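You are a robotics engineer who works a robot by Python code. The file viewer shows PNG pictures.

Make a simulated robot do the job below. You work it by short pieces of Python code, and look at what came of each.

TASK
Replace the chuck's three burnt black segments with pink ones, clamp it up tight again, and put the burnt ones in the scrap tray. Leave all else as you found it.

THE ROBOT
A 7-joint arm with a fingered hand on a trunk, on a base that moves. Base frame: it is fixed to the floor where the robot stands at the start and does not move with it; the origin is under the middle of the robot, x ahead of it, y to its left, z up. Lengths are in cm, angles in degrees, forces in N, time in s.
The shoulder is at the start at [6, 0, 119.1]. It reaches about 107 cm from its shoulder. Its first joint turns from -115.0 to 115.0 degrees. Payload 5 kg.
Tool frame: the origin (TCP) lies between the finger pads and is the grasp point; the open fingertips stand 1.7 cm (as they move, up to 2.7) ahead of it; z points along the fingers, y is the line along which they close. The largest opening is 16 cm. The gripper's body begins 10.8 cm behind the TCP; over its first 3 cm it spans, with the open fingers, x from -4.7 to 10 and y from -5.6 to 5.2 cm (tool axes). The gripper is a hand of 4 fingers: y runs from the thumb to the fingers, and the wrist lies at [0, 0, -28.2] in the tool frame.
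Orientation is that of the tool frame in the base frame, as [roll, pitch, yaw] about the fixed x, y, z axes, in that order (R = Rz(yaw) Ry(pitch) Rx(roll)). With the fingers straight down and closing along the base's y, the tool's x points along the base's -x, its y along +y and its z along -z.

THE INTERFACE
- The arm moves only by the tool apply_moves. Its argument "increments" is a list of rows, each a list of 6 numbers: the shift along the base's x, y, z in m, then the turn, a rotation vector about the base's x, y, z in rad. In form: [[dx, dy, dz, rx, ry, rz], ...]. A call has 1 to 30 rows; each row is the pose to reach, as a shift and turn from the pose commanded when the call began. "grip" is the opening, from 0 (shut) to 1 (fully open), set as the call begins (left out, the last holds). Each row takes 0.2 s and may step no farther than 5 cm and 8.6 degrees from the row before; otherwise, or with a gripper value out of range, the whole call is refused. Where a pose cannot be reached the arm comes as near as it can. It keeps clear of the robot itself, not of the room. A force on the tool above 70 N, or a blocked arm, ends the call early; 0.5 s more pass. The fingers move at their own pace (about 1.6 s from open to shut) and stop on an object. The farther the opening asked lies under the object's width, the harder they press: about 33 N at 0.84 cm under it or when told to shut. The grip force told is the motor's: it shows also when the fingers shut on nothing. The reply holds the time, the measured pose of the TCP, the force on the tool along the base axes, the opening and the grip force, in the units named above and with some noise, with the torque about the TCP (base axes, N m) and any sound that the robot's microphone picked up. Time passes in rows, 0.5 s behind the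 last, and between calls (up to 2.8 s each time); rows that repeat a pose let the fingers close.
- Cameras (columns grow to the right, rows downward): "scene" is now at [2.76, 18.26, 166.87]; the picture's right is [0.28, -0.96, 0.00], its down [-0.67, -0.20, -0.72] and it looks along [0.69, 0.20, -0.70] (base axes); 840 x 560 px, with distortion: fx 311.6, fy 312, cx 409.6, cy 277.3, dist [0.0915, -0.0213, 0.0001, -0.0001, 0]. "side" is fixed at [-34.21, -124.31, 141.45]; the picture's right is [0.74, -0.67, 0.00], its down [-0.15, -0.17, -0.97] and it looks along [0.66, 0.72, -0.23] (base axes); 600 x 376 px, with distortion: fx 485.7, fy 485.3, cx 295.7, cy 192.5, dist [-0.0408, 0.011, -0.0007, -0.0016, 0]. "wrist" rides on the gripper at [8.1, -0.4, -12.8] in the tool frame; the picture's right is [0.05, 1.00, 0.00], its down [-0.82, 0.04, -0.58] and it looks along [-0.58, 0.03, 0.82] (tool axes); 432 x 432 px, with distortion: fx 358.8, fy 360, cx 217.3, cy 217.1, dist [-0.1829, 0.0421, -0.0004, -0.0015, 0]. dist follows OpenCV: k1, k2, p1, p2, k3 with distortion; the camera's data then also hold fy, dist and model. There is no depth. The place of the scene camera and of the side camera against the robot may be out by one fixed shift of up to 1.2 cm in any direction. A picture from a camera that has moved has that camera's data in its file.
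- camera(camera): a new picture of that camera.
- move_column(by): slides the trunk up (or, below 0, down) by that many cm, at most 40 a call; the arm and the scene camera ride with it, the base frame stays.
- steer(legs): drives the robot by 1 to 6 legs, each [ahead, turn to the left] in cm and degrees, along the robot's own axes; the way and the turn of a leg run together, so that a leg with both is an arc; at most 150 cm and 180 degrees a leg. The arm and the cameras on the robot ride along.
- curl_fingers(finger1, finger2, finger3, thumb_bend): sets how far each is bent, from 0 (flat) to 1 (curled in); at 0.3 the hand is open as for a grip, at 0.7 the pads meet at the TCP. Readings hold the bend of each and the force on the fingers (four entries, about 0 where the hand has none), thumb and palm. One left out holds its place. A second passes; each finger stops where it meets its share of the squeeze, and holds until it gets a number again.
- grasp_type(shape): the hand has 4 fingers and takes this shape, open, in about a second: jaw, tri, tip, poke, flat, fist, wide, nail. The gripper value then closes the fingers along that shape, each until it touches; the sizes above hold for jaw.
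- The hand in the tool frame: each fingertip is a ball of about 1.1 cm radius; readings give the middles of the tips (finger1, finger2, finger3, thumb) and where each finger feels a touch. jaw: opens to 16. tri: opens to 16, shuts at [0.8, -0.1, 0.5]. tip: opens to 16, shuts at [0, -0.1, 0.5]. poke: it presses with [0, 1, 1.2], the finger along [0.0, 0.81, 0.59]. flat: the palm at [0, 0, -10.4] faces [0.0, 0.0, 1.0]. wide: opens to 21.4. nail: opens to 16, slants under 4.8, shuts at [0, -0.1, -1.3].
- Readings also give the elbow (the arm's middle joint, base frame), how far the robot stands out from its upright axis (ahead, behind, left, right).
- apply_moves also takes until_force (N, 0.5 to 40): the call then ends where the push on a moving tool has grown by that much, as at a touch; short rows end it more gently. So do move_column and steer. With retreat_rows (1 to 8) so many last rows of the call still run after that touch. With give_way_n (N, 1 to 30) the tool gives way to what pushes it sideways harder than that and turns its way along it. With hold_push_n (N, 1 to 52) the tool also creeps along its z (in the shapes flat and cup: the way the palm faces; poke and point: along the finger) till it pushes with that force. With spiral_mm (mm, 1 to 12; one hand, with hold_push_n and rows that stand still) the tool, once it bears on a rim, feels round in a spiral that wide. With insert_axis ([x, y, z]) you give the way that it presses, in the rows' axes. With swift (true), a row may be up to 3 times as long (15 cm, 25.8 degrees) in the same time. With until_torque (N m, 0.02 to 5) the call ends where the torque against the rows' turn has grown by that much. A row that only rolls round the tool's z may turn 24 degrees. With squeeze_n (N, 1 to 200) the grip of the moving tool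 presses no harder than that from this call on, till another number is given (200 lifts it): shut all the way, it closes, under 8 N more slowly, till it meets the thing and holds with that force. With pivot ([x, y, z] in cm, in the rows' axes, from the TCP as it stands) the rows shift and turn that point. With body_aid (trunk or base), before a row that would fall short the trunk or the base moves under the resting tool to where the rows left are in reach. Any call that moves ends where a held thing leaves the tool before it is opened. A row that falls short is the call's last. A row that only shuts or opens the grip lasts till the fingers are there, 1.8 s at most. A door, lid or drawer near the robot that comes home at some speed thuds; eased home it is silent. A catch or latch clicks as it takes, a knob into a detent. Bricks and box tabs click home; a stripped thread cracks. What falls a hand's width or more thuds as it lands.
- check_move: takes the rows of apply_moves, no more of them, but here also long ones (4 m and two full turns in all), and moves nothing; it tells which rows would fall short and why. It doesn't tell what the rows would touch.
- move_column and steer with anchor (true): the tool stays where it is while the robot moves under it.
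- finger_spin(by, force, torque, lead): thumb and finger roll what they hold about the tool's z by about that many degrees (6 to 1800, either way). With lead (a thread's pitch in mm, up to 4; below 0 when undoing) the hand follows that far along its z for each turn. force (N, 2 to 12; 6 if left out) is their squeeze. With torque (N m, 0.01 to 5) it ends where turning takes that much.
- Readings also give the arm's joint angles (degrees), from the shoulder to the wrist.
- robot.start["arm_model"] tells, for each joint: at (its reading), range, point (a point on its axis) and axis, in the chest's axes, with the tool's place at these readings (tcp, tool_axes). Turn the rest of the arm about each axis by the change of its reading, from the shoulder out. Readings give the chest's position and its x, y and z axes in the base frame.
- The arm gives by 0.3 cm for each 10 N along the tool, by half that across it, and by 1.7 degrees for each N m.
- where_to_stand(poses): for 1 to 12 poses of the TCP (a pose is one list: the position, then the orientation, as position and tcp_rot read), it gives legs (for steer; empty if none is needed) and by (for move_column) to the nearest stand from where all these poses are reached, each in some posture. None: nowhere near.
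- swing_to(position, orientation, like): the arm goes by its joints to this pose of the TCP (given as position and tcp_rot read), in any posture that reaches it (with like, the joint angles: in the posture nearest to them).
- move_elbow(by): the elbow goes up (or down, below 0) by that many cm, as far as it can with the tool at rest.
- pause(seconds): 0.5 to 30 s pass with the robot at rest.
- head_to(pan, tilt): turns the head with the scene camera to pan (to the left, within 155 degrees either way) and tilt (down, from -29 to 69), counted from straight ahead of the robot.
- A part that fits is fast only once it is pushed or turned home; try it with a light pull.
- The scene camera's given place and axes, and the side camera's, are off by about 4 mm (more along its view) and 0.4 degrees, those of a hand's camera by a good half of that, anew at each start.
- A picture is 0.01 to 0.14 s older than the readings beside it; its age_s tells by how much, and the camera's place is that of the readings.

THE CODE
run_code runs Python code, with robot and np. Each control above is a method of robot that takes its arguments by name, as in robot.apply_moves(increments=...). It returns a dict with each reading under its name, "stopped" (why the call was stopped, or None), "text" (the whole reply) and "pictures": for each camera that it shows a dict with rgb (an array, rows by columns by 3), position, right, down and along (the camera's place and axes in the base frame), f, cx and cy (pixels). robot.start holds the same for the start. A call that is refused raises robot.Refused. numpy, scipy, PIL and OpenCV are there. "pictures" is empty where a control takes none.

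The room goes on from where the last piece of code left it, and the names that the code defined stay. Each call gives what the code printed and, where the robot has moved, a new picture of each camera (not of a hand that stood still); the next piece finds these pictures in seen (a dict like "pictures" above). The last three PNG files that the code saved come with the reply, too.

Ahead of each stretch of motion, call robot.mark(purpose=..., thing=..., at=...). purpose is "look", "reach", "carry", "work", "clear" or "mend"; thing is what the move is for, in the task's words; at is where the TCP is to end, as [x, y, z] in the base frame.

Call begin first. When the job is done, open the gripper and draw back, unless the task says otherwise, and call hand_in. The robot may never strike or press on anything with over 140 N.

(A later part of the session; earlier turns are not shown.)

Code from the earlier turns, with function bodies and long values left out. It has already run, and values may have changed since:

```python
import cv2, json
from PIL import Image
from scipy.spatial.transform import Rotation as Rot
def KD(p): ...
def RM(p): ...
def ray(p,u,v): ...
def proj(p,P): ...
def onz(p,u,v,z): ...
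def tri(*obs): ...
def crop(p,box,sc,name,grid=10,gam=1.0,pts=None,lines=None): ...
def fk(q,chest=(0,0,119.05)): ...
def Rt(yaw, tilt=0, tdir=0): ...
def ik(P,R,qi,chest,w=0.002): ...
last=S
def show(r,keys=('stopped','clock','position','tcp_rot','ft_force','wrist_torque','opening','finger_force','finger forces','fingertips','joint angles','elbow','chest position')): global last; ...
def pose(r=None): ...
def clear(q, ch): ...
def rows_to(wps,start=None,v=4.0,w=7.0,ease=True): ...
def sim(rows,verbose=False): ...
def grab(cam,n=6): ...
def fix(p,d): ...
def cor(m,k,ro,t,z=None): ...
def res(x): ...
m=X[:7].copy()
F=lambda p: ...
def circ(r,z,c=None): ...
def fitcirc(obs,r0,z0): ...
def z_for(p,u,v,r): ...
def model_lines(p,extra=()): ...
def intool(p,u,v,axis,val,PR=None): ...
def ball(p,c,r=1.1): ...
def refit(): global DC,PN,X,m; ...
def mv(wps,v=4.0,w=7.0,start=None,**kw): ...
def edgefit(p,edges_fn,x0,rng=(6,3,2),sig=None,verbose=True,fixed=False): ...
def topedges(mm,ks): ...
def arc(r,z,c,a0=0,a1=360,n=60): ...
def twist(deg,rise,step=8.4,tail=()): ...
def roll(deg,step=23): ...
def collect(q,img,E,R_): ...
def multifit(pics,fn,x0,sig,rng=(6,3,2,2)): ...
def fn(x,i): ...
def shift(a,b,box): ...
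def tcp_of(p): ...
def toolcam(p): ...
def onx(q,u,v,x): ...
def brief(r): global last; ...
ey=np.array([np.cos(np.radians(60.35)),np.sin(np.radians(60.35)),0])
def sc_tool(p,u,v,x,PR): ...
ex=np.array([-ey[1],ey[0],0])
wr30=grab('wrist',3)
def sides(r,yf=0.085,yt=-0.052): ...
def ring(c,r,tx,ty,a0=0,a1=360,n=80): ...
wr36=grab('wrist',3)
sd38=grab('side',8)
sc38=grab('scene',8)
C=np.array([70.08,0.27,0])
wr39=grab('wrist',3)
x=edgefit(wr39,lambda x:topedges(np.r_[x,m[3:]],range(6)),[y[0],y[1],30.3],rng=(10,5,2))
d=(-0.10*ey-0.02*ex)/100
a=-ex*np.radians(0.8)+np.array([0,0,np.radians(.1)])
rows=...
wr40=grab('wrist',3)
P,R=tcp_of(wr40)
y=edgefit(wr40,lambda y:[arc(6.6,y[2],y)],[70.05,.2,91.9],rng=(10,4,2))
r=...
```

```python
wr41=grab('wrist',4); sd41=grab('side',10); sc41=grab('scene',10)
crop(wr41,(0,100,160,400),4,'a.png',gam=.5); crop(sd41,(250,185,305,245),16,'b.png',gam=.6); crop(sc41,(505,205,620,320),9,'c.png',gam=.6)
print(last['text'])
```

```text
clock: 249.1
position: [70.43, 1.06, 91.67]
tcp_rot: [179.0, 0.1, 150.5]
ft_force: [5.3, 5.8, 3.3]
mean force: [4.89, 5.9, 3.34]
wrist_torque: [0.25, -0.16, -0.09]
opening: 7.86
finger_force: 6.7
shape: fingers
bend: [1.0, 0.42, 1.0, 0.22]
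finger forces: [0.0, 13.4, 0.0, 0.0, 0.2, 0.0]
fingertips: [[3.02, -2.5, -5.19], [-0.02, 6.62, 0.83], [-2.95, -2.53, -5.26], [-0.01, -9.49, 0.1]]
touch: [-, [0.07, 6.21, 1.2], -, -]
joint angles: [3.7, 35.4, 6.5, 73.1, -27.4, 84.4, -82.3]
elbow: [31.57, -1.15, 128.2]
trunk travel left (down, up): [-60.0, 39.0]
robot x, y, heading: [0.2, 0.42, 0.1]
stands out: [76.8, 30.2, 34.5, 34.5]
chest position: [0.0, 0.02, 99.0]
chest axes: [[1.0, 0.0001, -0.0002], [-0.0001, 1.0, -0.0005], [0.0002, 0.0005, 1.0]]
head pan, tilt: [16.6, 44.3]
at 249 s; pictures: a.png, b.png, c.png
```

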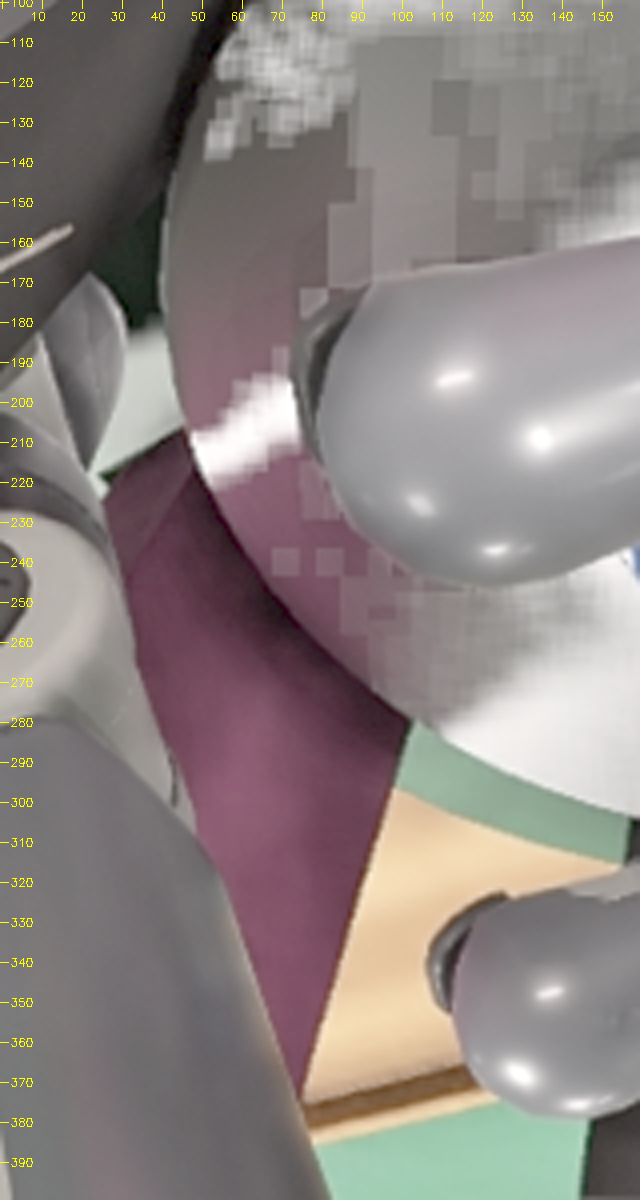

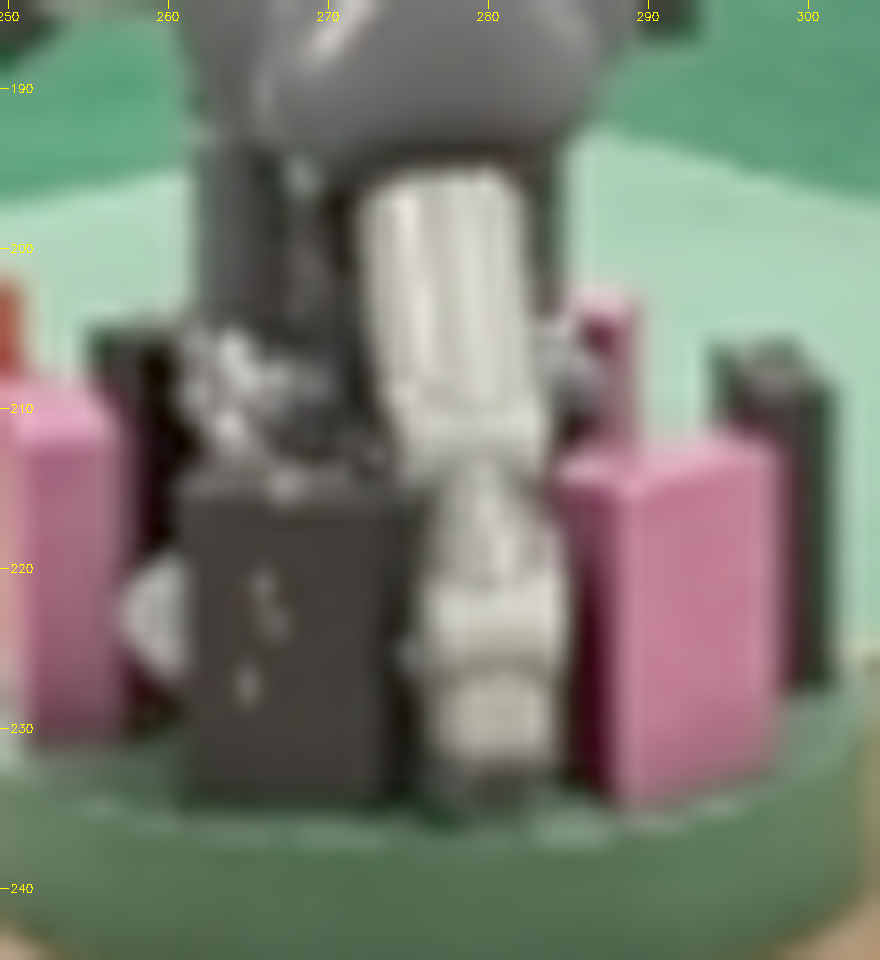

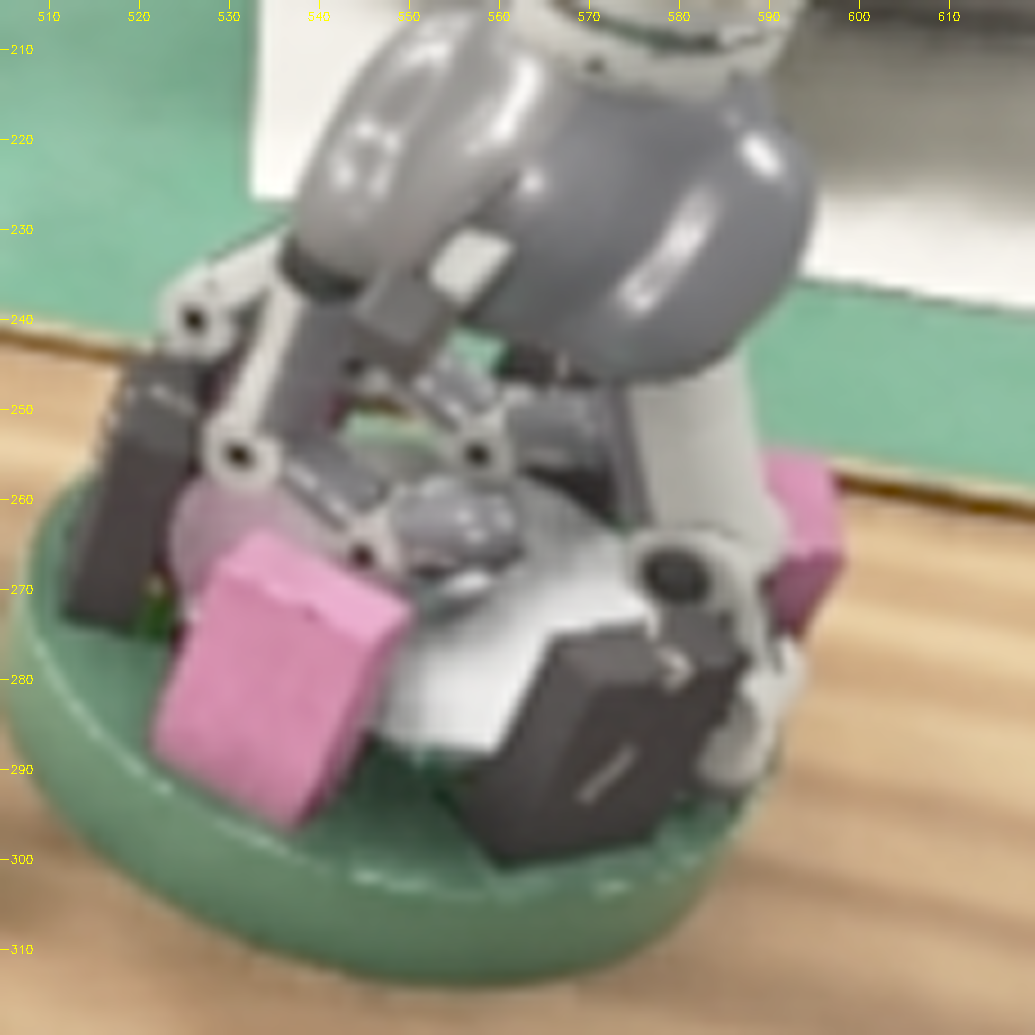

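```python
for w in (wr30,wr36,wr39,wr41):
    x=edgefit(w,lambda x:topedges(np.r_[x,m[3:]],range(6)),[70.05,.3,30.4],rng=(10,5,2),verbose=False)
    y=edgefit(w,lambda y:[ring([y[3],y[4],y[0]],6.6,y[1],y[2],n=160)],[91.95,0,0,x[0],x[1]],rng=(10,6,3,2),sig=[1,3,3,.12,.12],verbose=False); print(x,y)
for s_ in (sd38,sd41): print(s_['rgb'][216:233,259:261].astype(float).mean(1)[:,2].round(0).astype(int))
crop(wr41,(0,0,432,432),2.5,'a.png',grid=20,gam=.55,lines=[proj(F(wr41),ring([x[0],x[1],91.93],6.6,0,0))])
tiles=[cv2.resize(s_['rgb'][245:295,508:568],None,fx=10,fy=10,interpolation=cv2.INTER_CUBIC) for s_ in (sc38,sc41)]
Image.fromarray((255*(np.hstack(tiles)/255.)**.5).astype(np.uint8)).save('b.png')
```

```text
[69.963  0.107 30.434] [91.878  0.065 -0.259 70.085  0.099]
[70.216  0.324 30.44 ] [91.921  0.121 -0.706 70.262  0.34 ]
[70.015  0.344 30.539] [91.791 -0.505 -1.26  70.005  0.3  ]
[70.225  0.345 30.687] [92.035  0.106 -0.231 70.182  0.349]
[  6   6   5  24  80 124 124 118 118 118  70  22  17  23  16  19  29]
[  3   2   2  19  72 120 114 108 110 110  73  28   6   4   8  22  30]
at 249 s; pictures: a.png, b.png
```

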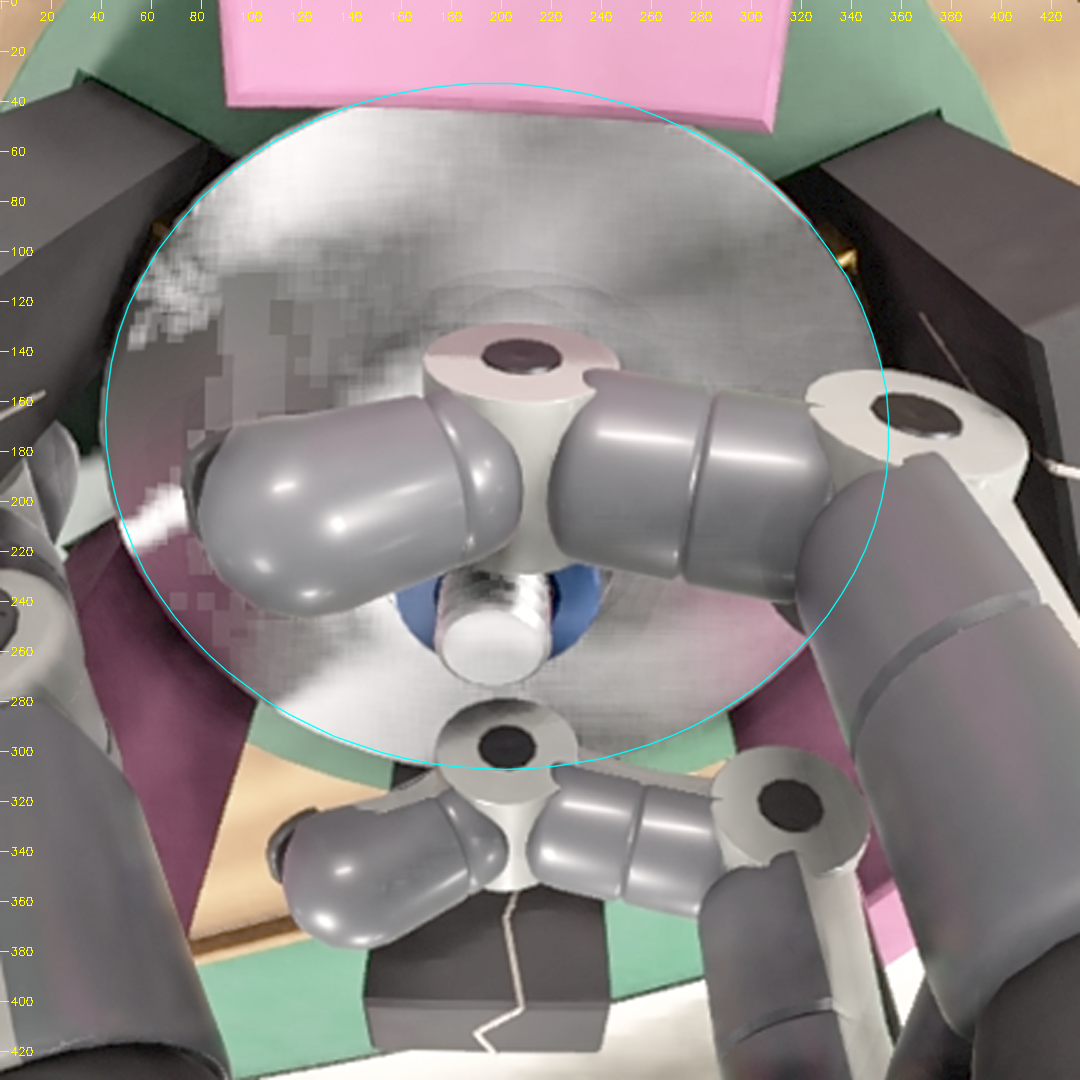

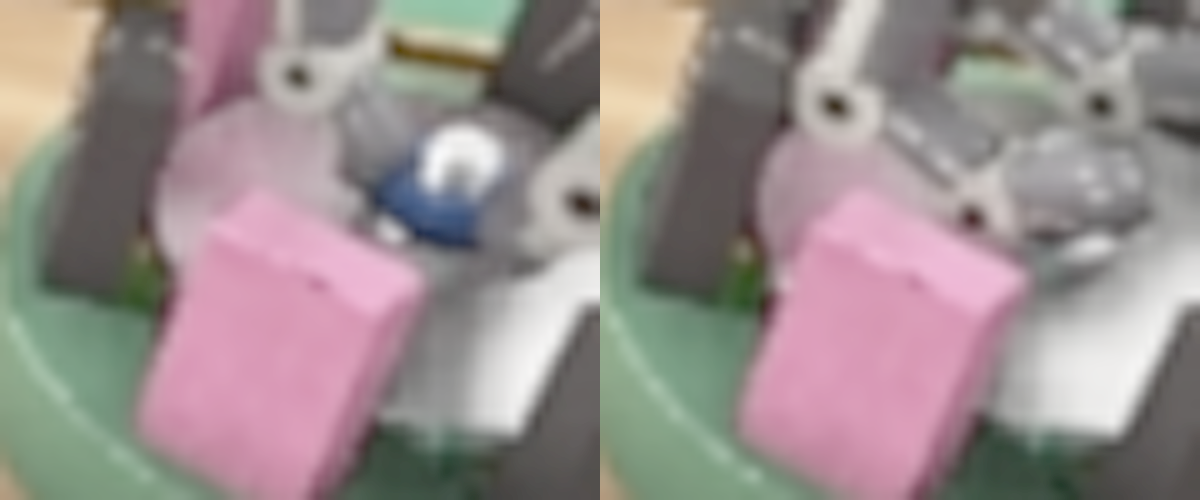

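```python
r=brief(robot.curl_fingers(thumb_bend=0.6)); print(r['bend'],r['finger_force'],sides(r,.065,-.075))
```

```text
None [70.24, 0.51, 91.63] [-179.6, 0.2, 150.3] F [3.06, 4.37, 4.95] T [-0.33, 0.25, -0.05] open 7.26 [0.1, 14.1, 0.0, 0.0, 15.1] [-0.03, 7.02, 0.82] [0.03, -8.01, 0.88] idle -2.5 -2.53 ['touch: [-, [0.17, 6.29, 0.8], -, [-0.04, -7.23, 0.56]]']
[1.0, 0.4, 1.0, 0.21] 14.7 (np.float64(-0.3), np.float64(5.2))
at 250 s; pictures: scene, wrist, side
```

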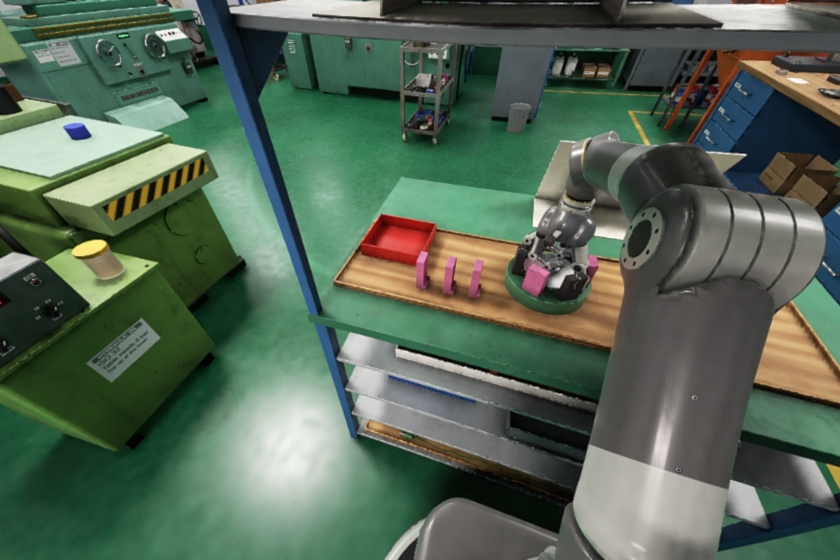

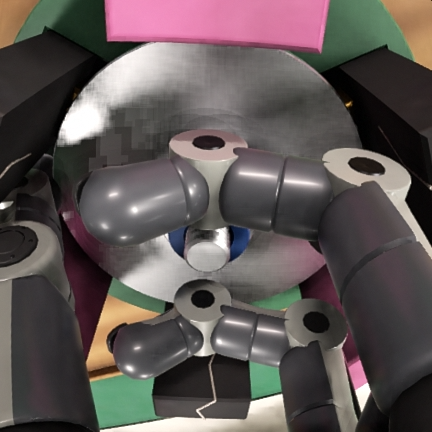

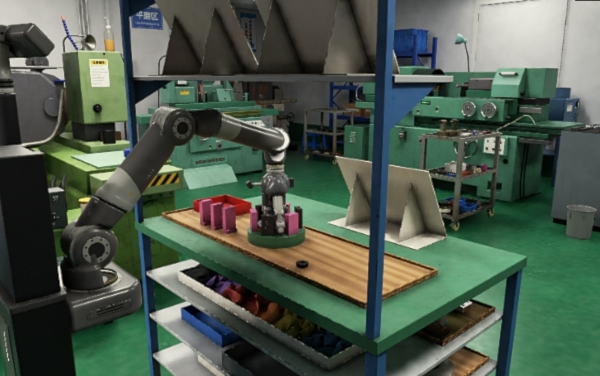

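```python
robot.mark(purpose='reach',thing="the clamp disc (preload the pinch on its rim)",at=[69.4,-0.9,91.6])
for i in range(3):
    d=(-0.55*ey)/100
    r=brief(robot.apply_moves(increments=[[d[0]*.5,d[1]*.5,0,0,0,0]]+[[d[0],d[1],0.0003,0,0,0]]*3)); Fm=np.array(r.get('mean force',r['ft_force']))
    print('   lateral',round(Fm@ey,1),r['bend'],r['finger_force'],sides(r,.07,-.065))
    if r['stopped'] or abs(Fm@ey)>13: break
wr42=grab('wrist',3); P,R=tcp_of(wr42); print(P)
y=edgefit(wr42,lambda y:[arc(6.6,y[2],y)],[70.05,.2,91.9],rng=(10,4,2)); print(R.T@(y-P))
sc42=grab('scene',8); crop(sc42,(505,205,620,320),9,'c.png',gam=.6)
```

```text
None [70.13, 0.46, 91.67] [-179.2, 0.2, 150.4] F [3.85, 4.86, 6.77] T [-0.63, 0.32, -0.09] open 7.19 [0.0, 15.1, 0.1, 0.0, 15.1] [0.05, 7.14, 0.63] [-0.02, -7.77, 1.01] idle -2.5 -2.53 ['touch: [-, [0.12, 6.33, 0.61], -, [-0.06, -7.65, 1.23]]']
   lateral 6.1 [1.0, 0.39, 1.0, 0.21] 15.4 (np.float64(-2.0), np.float64(8.7))
stopped in row 4: the held thing left the tool; the commanded pose is now the measured one [70.07, 0.22, 91.74] [-178.7, 0.2, 150.5] F [8.74, 9.13, 7.96] T [-0.15, 0.11, 0.0] open 7.11 [0.1, 14.9, 0.0, 0.1, 12.6] [-0.01, 7.42, 0.67] [-0.01, -7.62, 1.06] idle -2.5 -2.53 ['touch: [-, [0.06, 6.61, 0.62], -, [0.01, -6.7, 0.61]]']
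   lateral 12.3 [1.0, 0.38, 1.0, 0.21] 13.7 (np.float64(2.5), np.float64(5.5))
[69.985  0.295 91.809]
edgefit [70.129  0.344 91.993] n 42 / 59 med 0.28
[-0.102  0.11  -0.186]
at 253 s; pictures: scene, wrist, side, c.png
```

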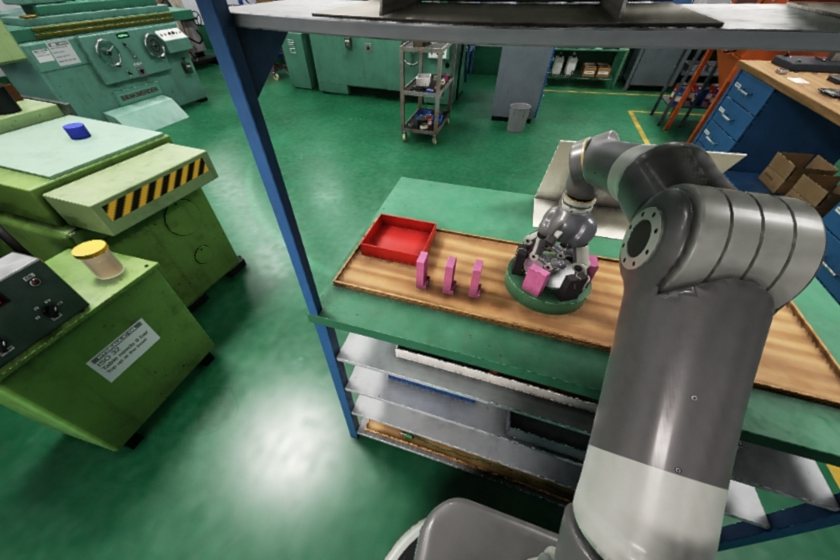

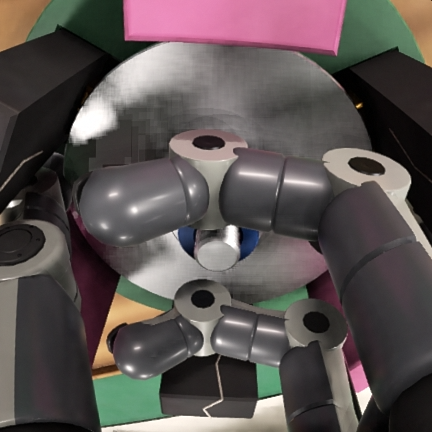

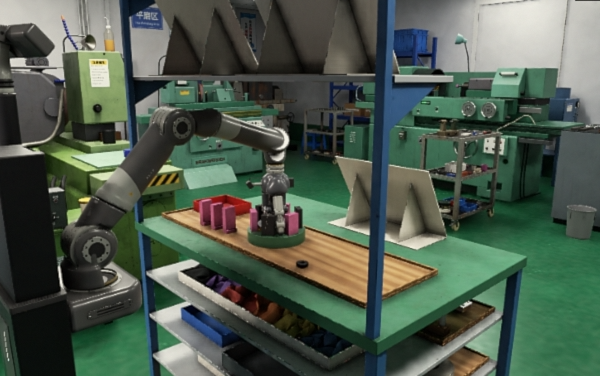

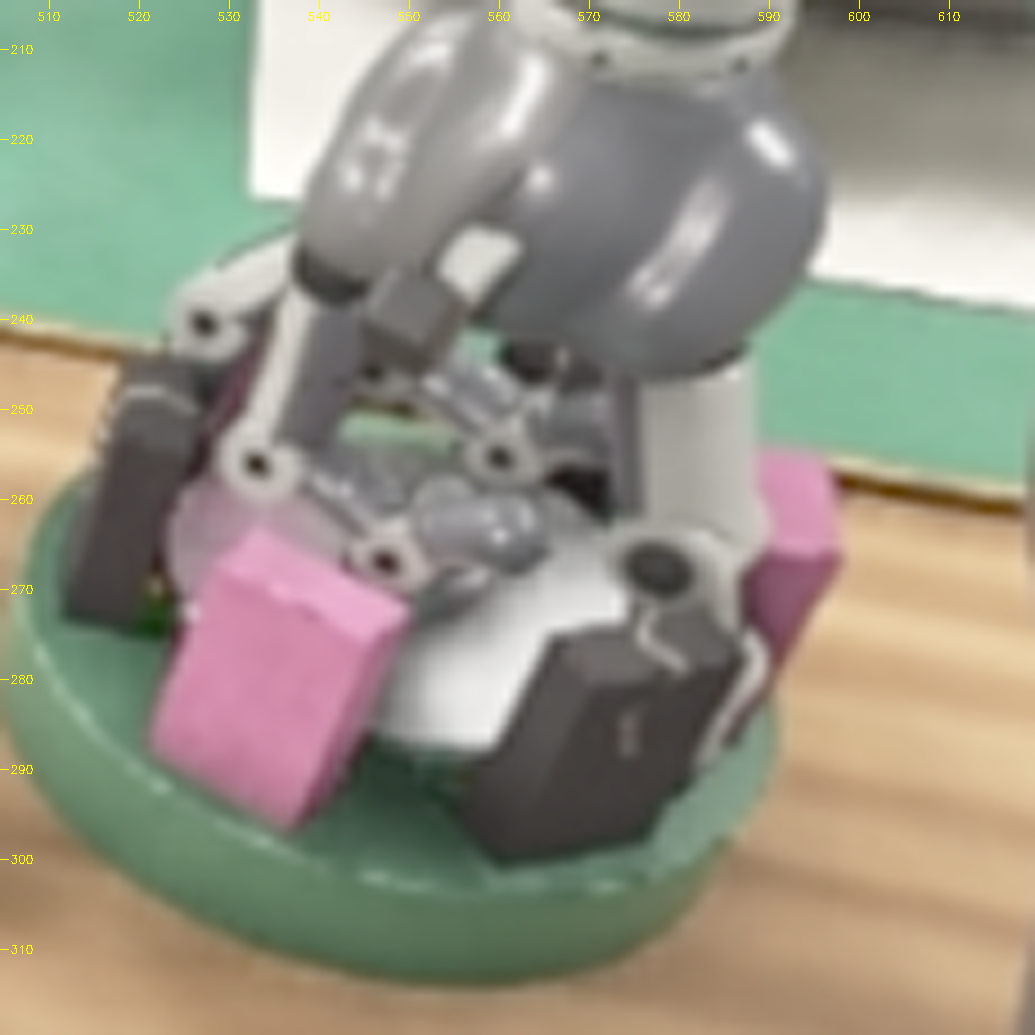

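```python
robot.mark(purpose='mend',thing="the clamp disc (upright thumb on its rim)",at=[69.4,-0.9,91.5])
r=brief(robot.curl_fingers(finger2=0.27,thumb_bend=0.33)); print(r['bend'])
wr43=grab('wrist',3); P,R=tcp_of(wr43); y=edgefit(wr43,lambda y:[arc(6.6,y[2],y)],[70.05,.2,91.9],rng=(10,4,2)); t=R.T@(y-P); print(t)
a=(Rot.from_matrix(Rt(150.45))*Rot.from_matrix(pose()[1]).inv()).as_rotvec()
d=((t[1]-1.3)*ey+t[0]*ex)/100; dz=(-t[2]-0.42)/100; print(d*100,dz*100,np.degrees(a))
r=brief(robot.apply_moves(increments=[[d[0]*s,d[1]*s,dz*s,*(a*s)] for s in (.3,.65,1,1)],until_force=6)); print(r['bend'])
wr43=grab('wrist',3); P,R=tcp_of(wr43); y=edgefit(wr43,lambda y:[arc(6.6,y[2],y)],[70.05,.2,91.9],rng=(10,4,2)); t=R.T@(y-P); print(t)
r=brief(robot.curl_fingers(thumb_bend=0.42)); print(r['bend'])
r=brief(robot.pause(seconds=0.6)); print(r['bend'])
sc43=grab('scene',8); crop(sc43,(505,205,620,320),9,'c.png',gam=.6)
```

```text
None [70.03, 0.01, 91.88] [-178.9, 0.3, 150.5] F [1.06, 1.7, 0.36] T [0.0, -0.01, 0.07] open 7.54 [0.1, 0.0, 0.0, 0.0, 0.2] [0.04, 9.29, 0.56] [-0.07, -8.67, 0.59] idle -2.5 -2.53 []
[1.0, 0.28, 1.0, 0.23]
edgefit [70.097  0.328 91.959] n 40 / 59 med 0.28
[-0.11   0.33  -0.153]
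[-0.384 -0.897 -0.   ] -0.26732873405282065 [ 1.105 -0.281 -0.047]
None [69.45, -0.79, 91.59] [-179.9, -0.2, 150.6] F [-0.3, 0.1, -0.7] T [0.02, 0.01, 0.02] open 7.65 [0.0, 0.0, 0.1, 0.1, 0.0] [0.04, 9.36, 0.5] [-0.01, -9.04, 0.39] idle -2.5 -2.53 []
[1.0, 0.27, 1.0, 0.24]
edgefit [70.094  0.317 91.861] n 40 / 59 med 0.48
[-0.056  1.251 -0.42 ]
None [69.45, -0.8, 91.58] [-179.9, -0.2, 150.5] F [0.31, -0.09, -0.18] T [-0.03, -0.02, 0.02] open 7.7 [0.0, 0.0, 0.0, 0.0, 0.0] [0.04, 9.36, 0.5] [0.1, -9.28, 0.26] idle -2.5 -2.53 []
[1.0, 0.27, 1.0, 0.33]
None [69.45, -0.8, 91.58] [-179.9, -0.2, 150.5] F [-0.36, 0.18, 0.16] T [0.0, -0.02, 0.0] open 7.18 [0.0, 0.0, 0.1, 0.0, 0.0] [0.04, 9.36, 0.5] [-0.08, -8.45, 0.43] idle -2.5 -2.53 []
[1.0, 0.27, 1.0, 0.33]
at 257 s; pictures: scene, wrist, side, c.png
```

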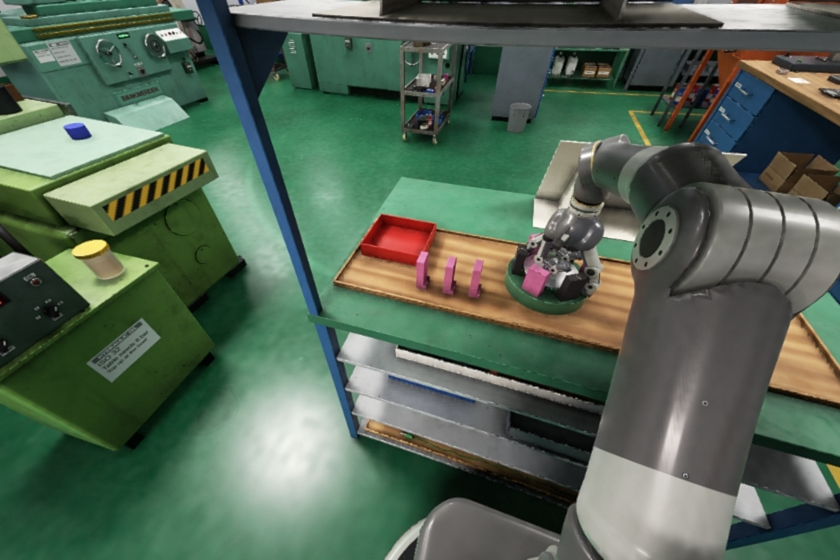

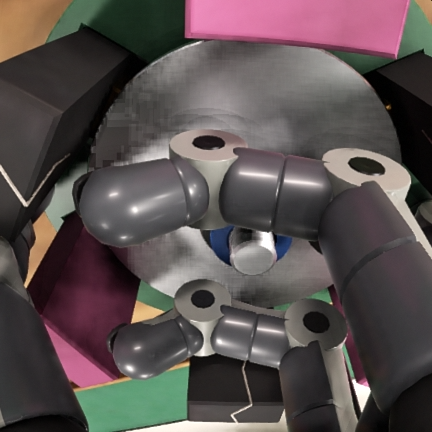

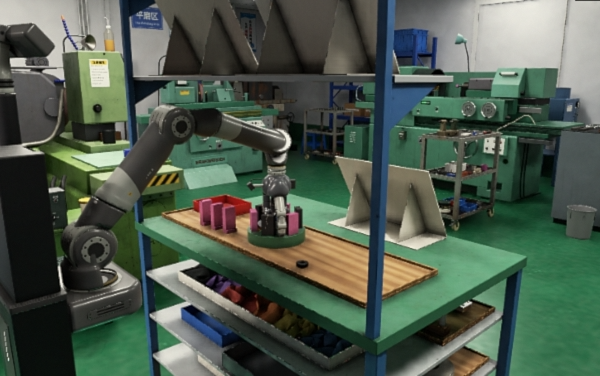

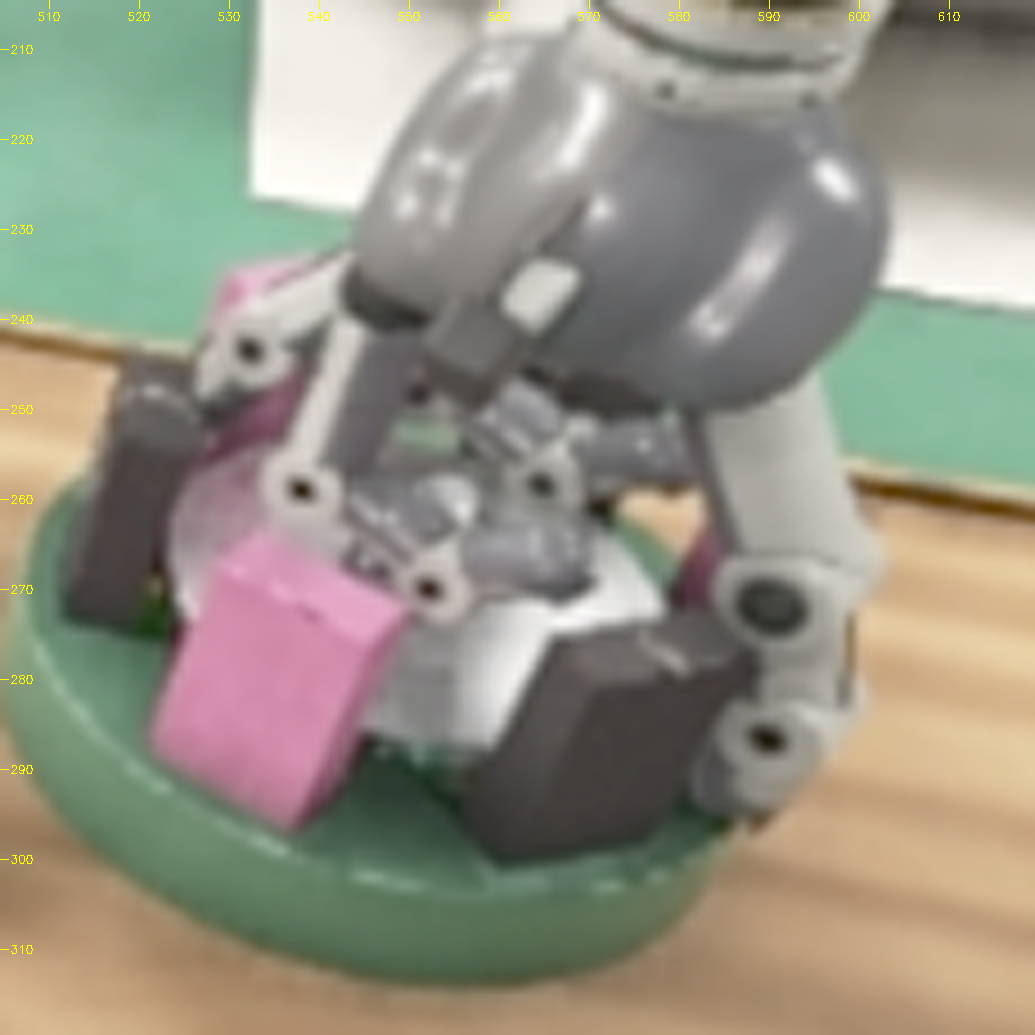

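```python
robot.mark(purpose='reach',thing="the chuck's clamp disc (by its rim)",at=[69.45,-0.8,91.6])
r=brief(robot.curl_fingers(finger2=0.7,thumb_bend=0.47)); print(r['bend'],r['finger_force'])
r=brief(robot.pause(seconds=1.0)); Fm=np.array(r['mean force']); print('   lateral',round(Fm@ey,1),r['bend'],r['finger_force'],sides(r,.08,-.055))
wr44=grab('wrist',3); P,R=tcp_of(wr44); y=edgefit(wr44,lambda y:[arc(6.6,y[2],y)],[70.05,.2,91.9],rng=(10,4,2)); t=R.T@(y-P); print(t)
sc44=grab('scene',8); crop(sc44,(505,205,620,320),9,'c.png',gam=.6)
```

```text
None [69.7, -0.32, 91.74] [179.8, -0.2, 150.3] F [2.3, 3.13, 0.72] T [0.05, -0.02, -0.11] open 6.41 [0.1, 9.4, 0.0, 0.0, 1.0] [0.0, 8.15, 0.95] [0.05, -7.13, 0.47] idle -2.5 -2.53 ['touch: [-, [0.01, 7.31, 0.22], -, [-0.24, -7.11, 1.55]]']
[1.0, 0.34, 1.0, 0.35] 5.0
None [69.69, -0.34, 91.72] [179.7, -0.2, 150.3] F [5.76, 7.54, 1.79] T [0.0, -0.01, -0.11] open 6.32 [0.1, 10.6, 0.1, 0.0, 1.5] [0.0, 8.15, 0.95] [0.06, -7.06, 0.4] idle -2.5 -2.53 ['touch: [-, [-0.05, 7.25, 0.25], -, [-0.17, -6.53, 1.09]]']
   lateral 9.4 [1.0, 0.34, 1.0, 0.35] 6.1 (np.float64(0.8), np.float64(1.0))
edgefit [70.035  0.2   91.96 ] n 39 / 59 med 0.3
[-0.077  0.782 -0.297]
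at 259 s; pictures: scene, wrist, side, c.png
```

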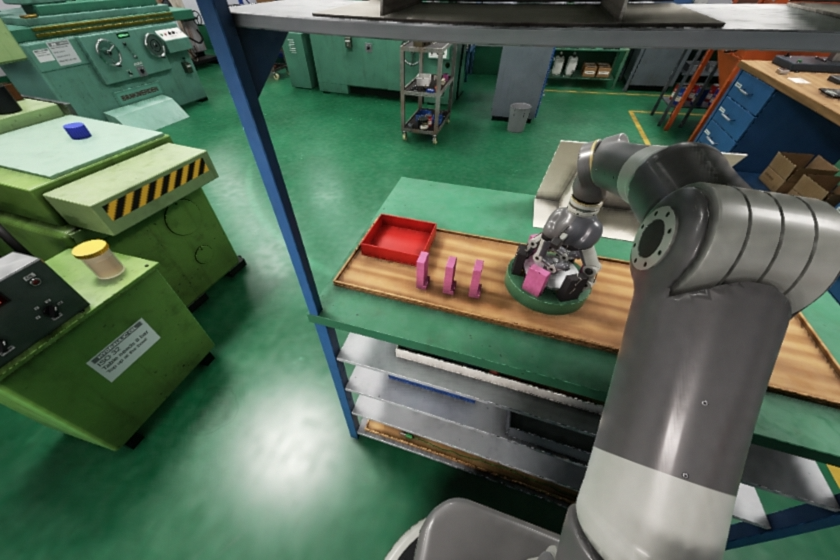

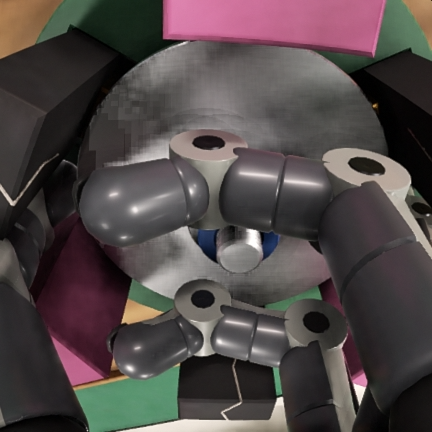

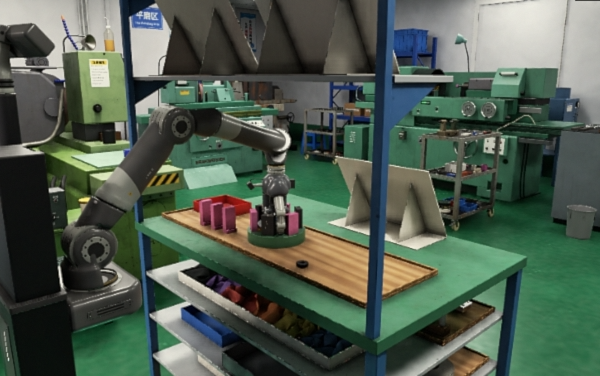

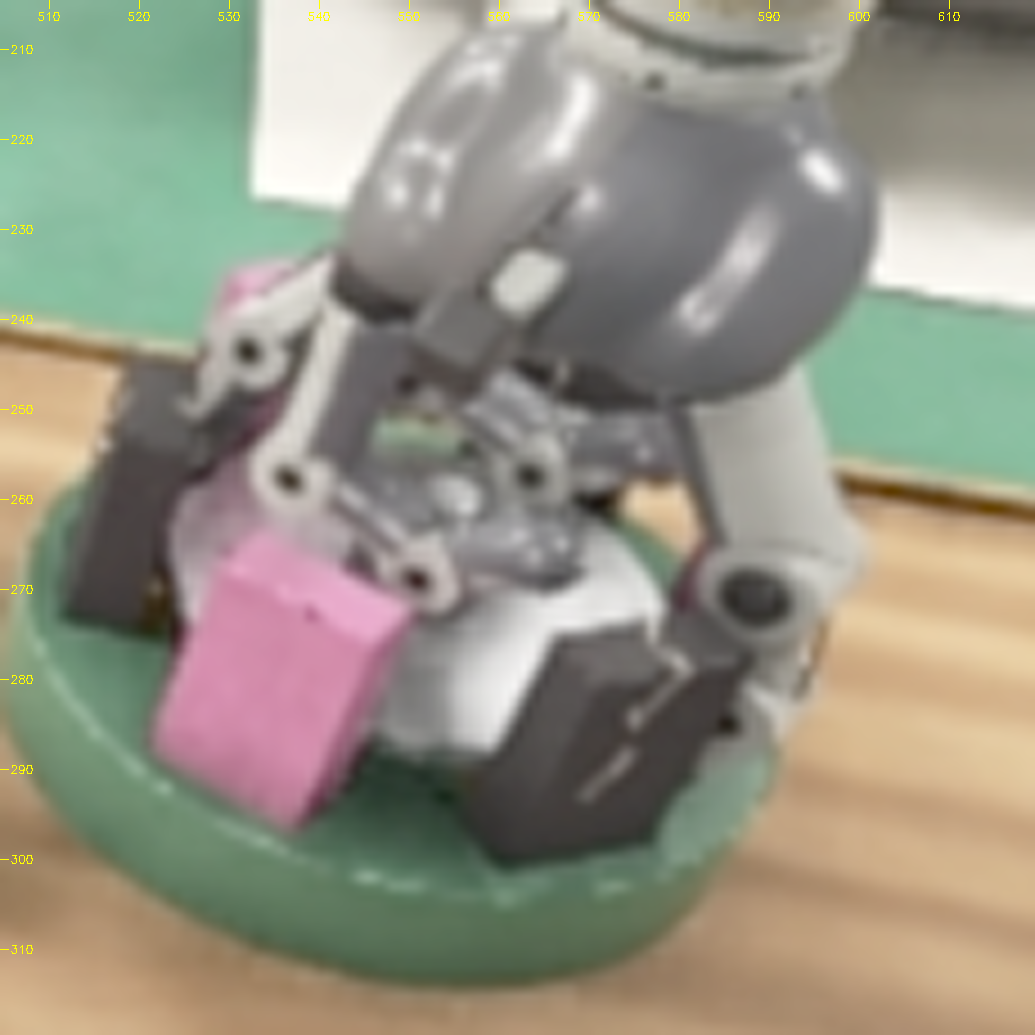

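```python
r=brief(robot.curl_fingers(thumb_bend=0.55)); print(r['bend'],r['finger_force'])
r=brief(robot.pause(seconds=0.8)); Fm=np.array(r['mean force']); print('   lateral',round(Fm@ey,1),r['bend'],r['finger_force'],sides(r,.08,-.055))
wr45=grab('wrist',3); P,R=tcp_of(wr45); y=edgefit(wr45,lambda y:[arc(6.6,y[2],y)],[70.05,.2,91.9],rng=(10,4,2)); t=R.T@(y-P); print(t)
sc45=grab('scene',8); crop(sc45,(505,205,620,320),9,'c.png',gam=.6)
```

```text
None [69.61, -0.54, 91.71] [179.7, -0.3, 150.3] F [4.37, 6.5, 0.83] T [0.07, -0.07, -0.09] open 6.19 [0.0, 11.8, 0.0, 0.1, 4.8] [-0.03, 8.24, 0.93] [0.03, -6.8, 0.34] idle -2.5 -2.53 ['touch: [-, [-0.07, 7.35, 0.22], -, [-0.13, -6.1, 0.66]]']
[1.0, 0.34, 1.0, 0.35] 8.5
None [69.61, -0.53, 91.71] [179.7, -0.3, 150.3] F [3.82, 6.47, 0.93] T [0.1, -0.03, -0.11] open 6.19 [0.0, 11.7, 0.0, 0.0, 4.7] [-0.03, 8.24, 0.93] [0.03, -6.8, 0.34] idle -2.5 -2.53 ['touch: [-, [0.02, 7.46, 0.18], -, [-0.15, -6.07, 0.74]]']
   lateral 7.5 [1.0, 0.34, 1.0, 0.35] 8.5 (np.float64(1.1), np.float64(-0.2))
edgefit [70.1    0.282 91.907] n 38 / 59 med 0.37
[-0.069  0.864 -0.321]
at 261 s; pictures: scene, wrist, side, c.png
```

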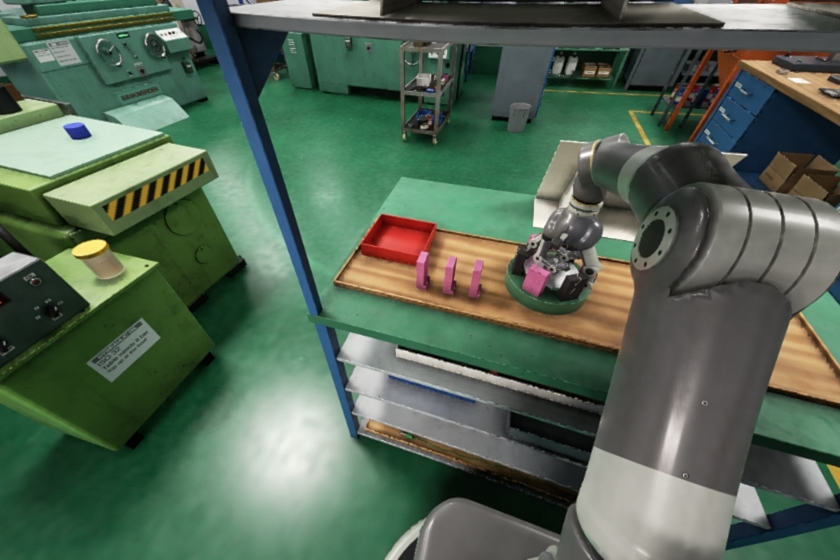

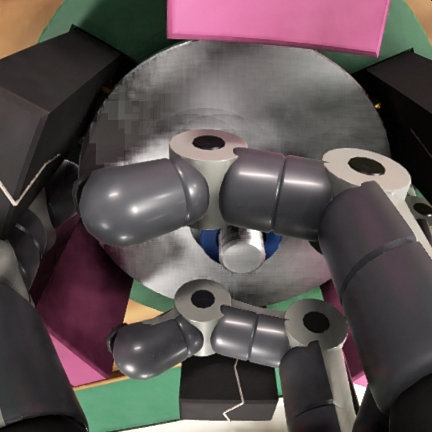

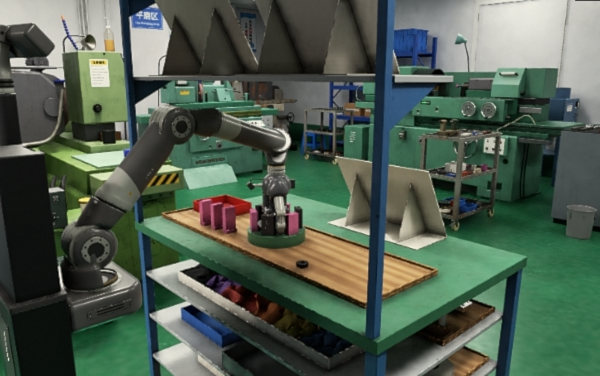

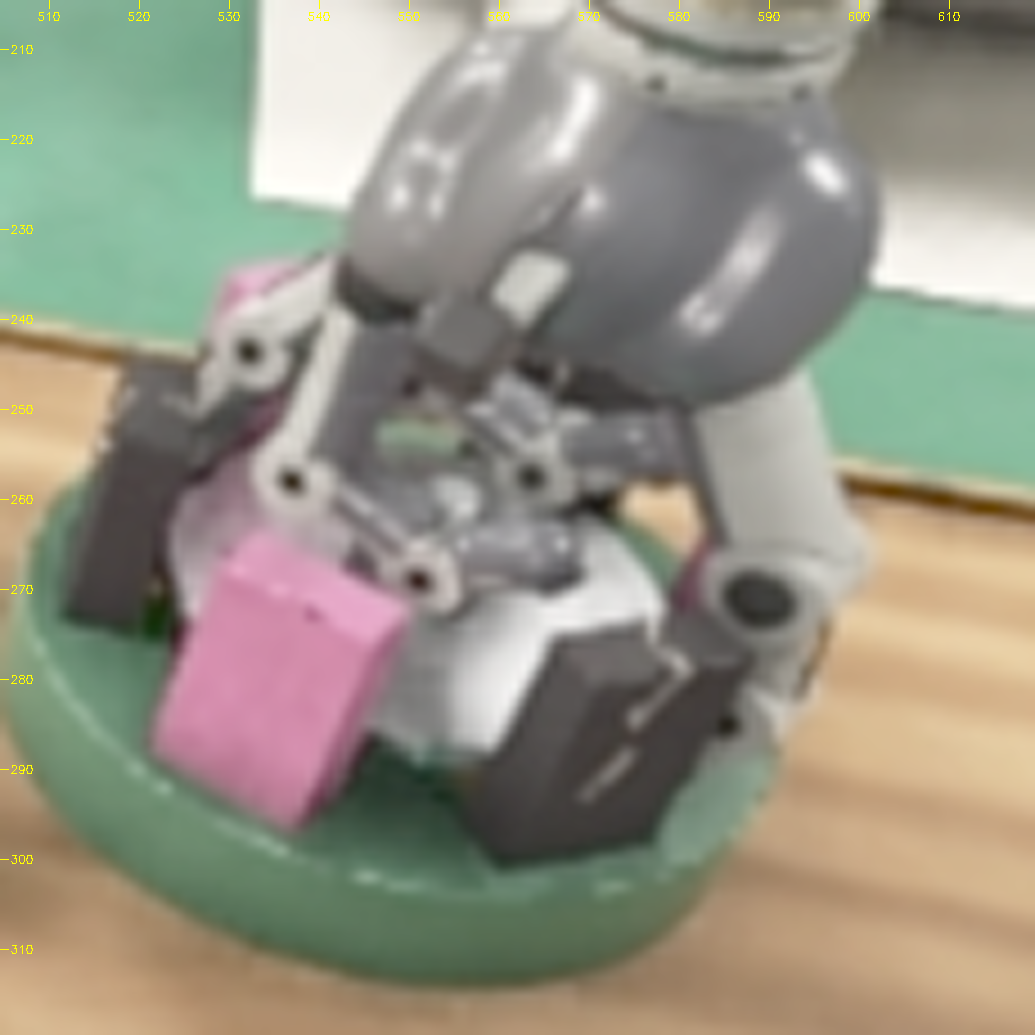

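```python
r=brief(robot.curl_fingers(thumb_bend=0.68)); print(r['bend'],r['finger_force'])
r=brief(robot.pause(seconds=0.8)); Fm=np.array(r['mean force']); print('   lateral',round(Fm@ey,1),r['bend'],r['finger_force'],sides(r,.08,-.055))
wr45=grab('wrist',3); P,R=tcp_of(wr45); y=edgefit(wr45,lambda y:[arc(6.6,y[2],y)],[70.05,.2,91.9],rng=(10,4,2)); t=R.T@(y-P); print(t)
sc45=grab('scene',8); crop(sc45,(505,205,620,320),9,'c.png',gam=.6)
```

```text
None [69.58, -0.59, 91.69] [179.8, -0.3, 150.3] F [3.45, 5.69, 0.85] T [0.09, -0.08, -0.06] open 6.1 [0.0, 12.6, 0.0, 0.0, 7.0] [0.08, 8.26, 0.94] [-0.04, -6.67, 0.35] idle -2.5 -2.53 ['touch: [-, [0.02, 7.43, 0.13], -, [-0.08, -5.97, 0.75]]']
[1.0, 0.34, 1.0, 0.36] 10.2
None [69.58, -0.59, 91.69] [179.8, -0.3, 150.3] F [3.34, 5.34, 1.03] T [0.08, -0.07, -0.07] open 6.1 [0.0, 12.6, 0.0, 0.0, 7.1] [0.08, 8.26, 0.94] [-0.04, -6.67, 0.35] idle -2.5 -2.53 ['touch: [-, [0.01, 7.46, 0.07], -, [-0.07, -5.98, 0.71]]']
   lateral 6.3 [1.0, 0.34, 1.0, 0.36] 10.0 (np.float64(1.2), np.float64(-0.2))
edgefit [70.11   0.281 91.896] n 42 / 59 med 0.58
[-0.082  0.935 -0.322]
at 262 s; pictures: scene, wrist, side, c.png
```

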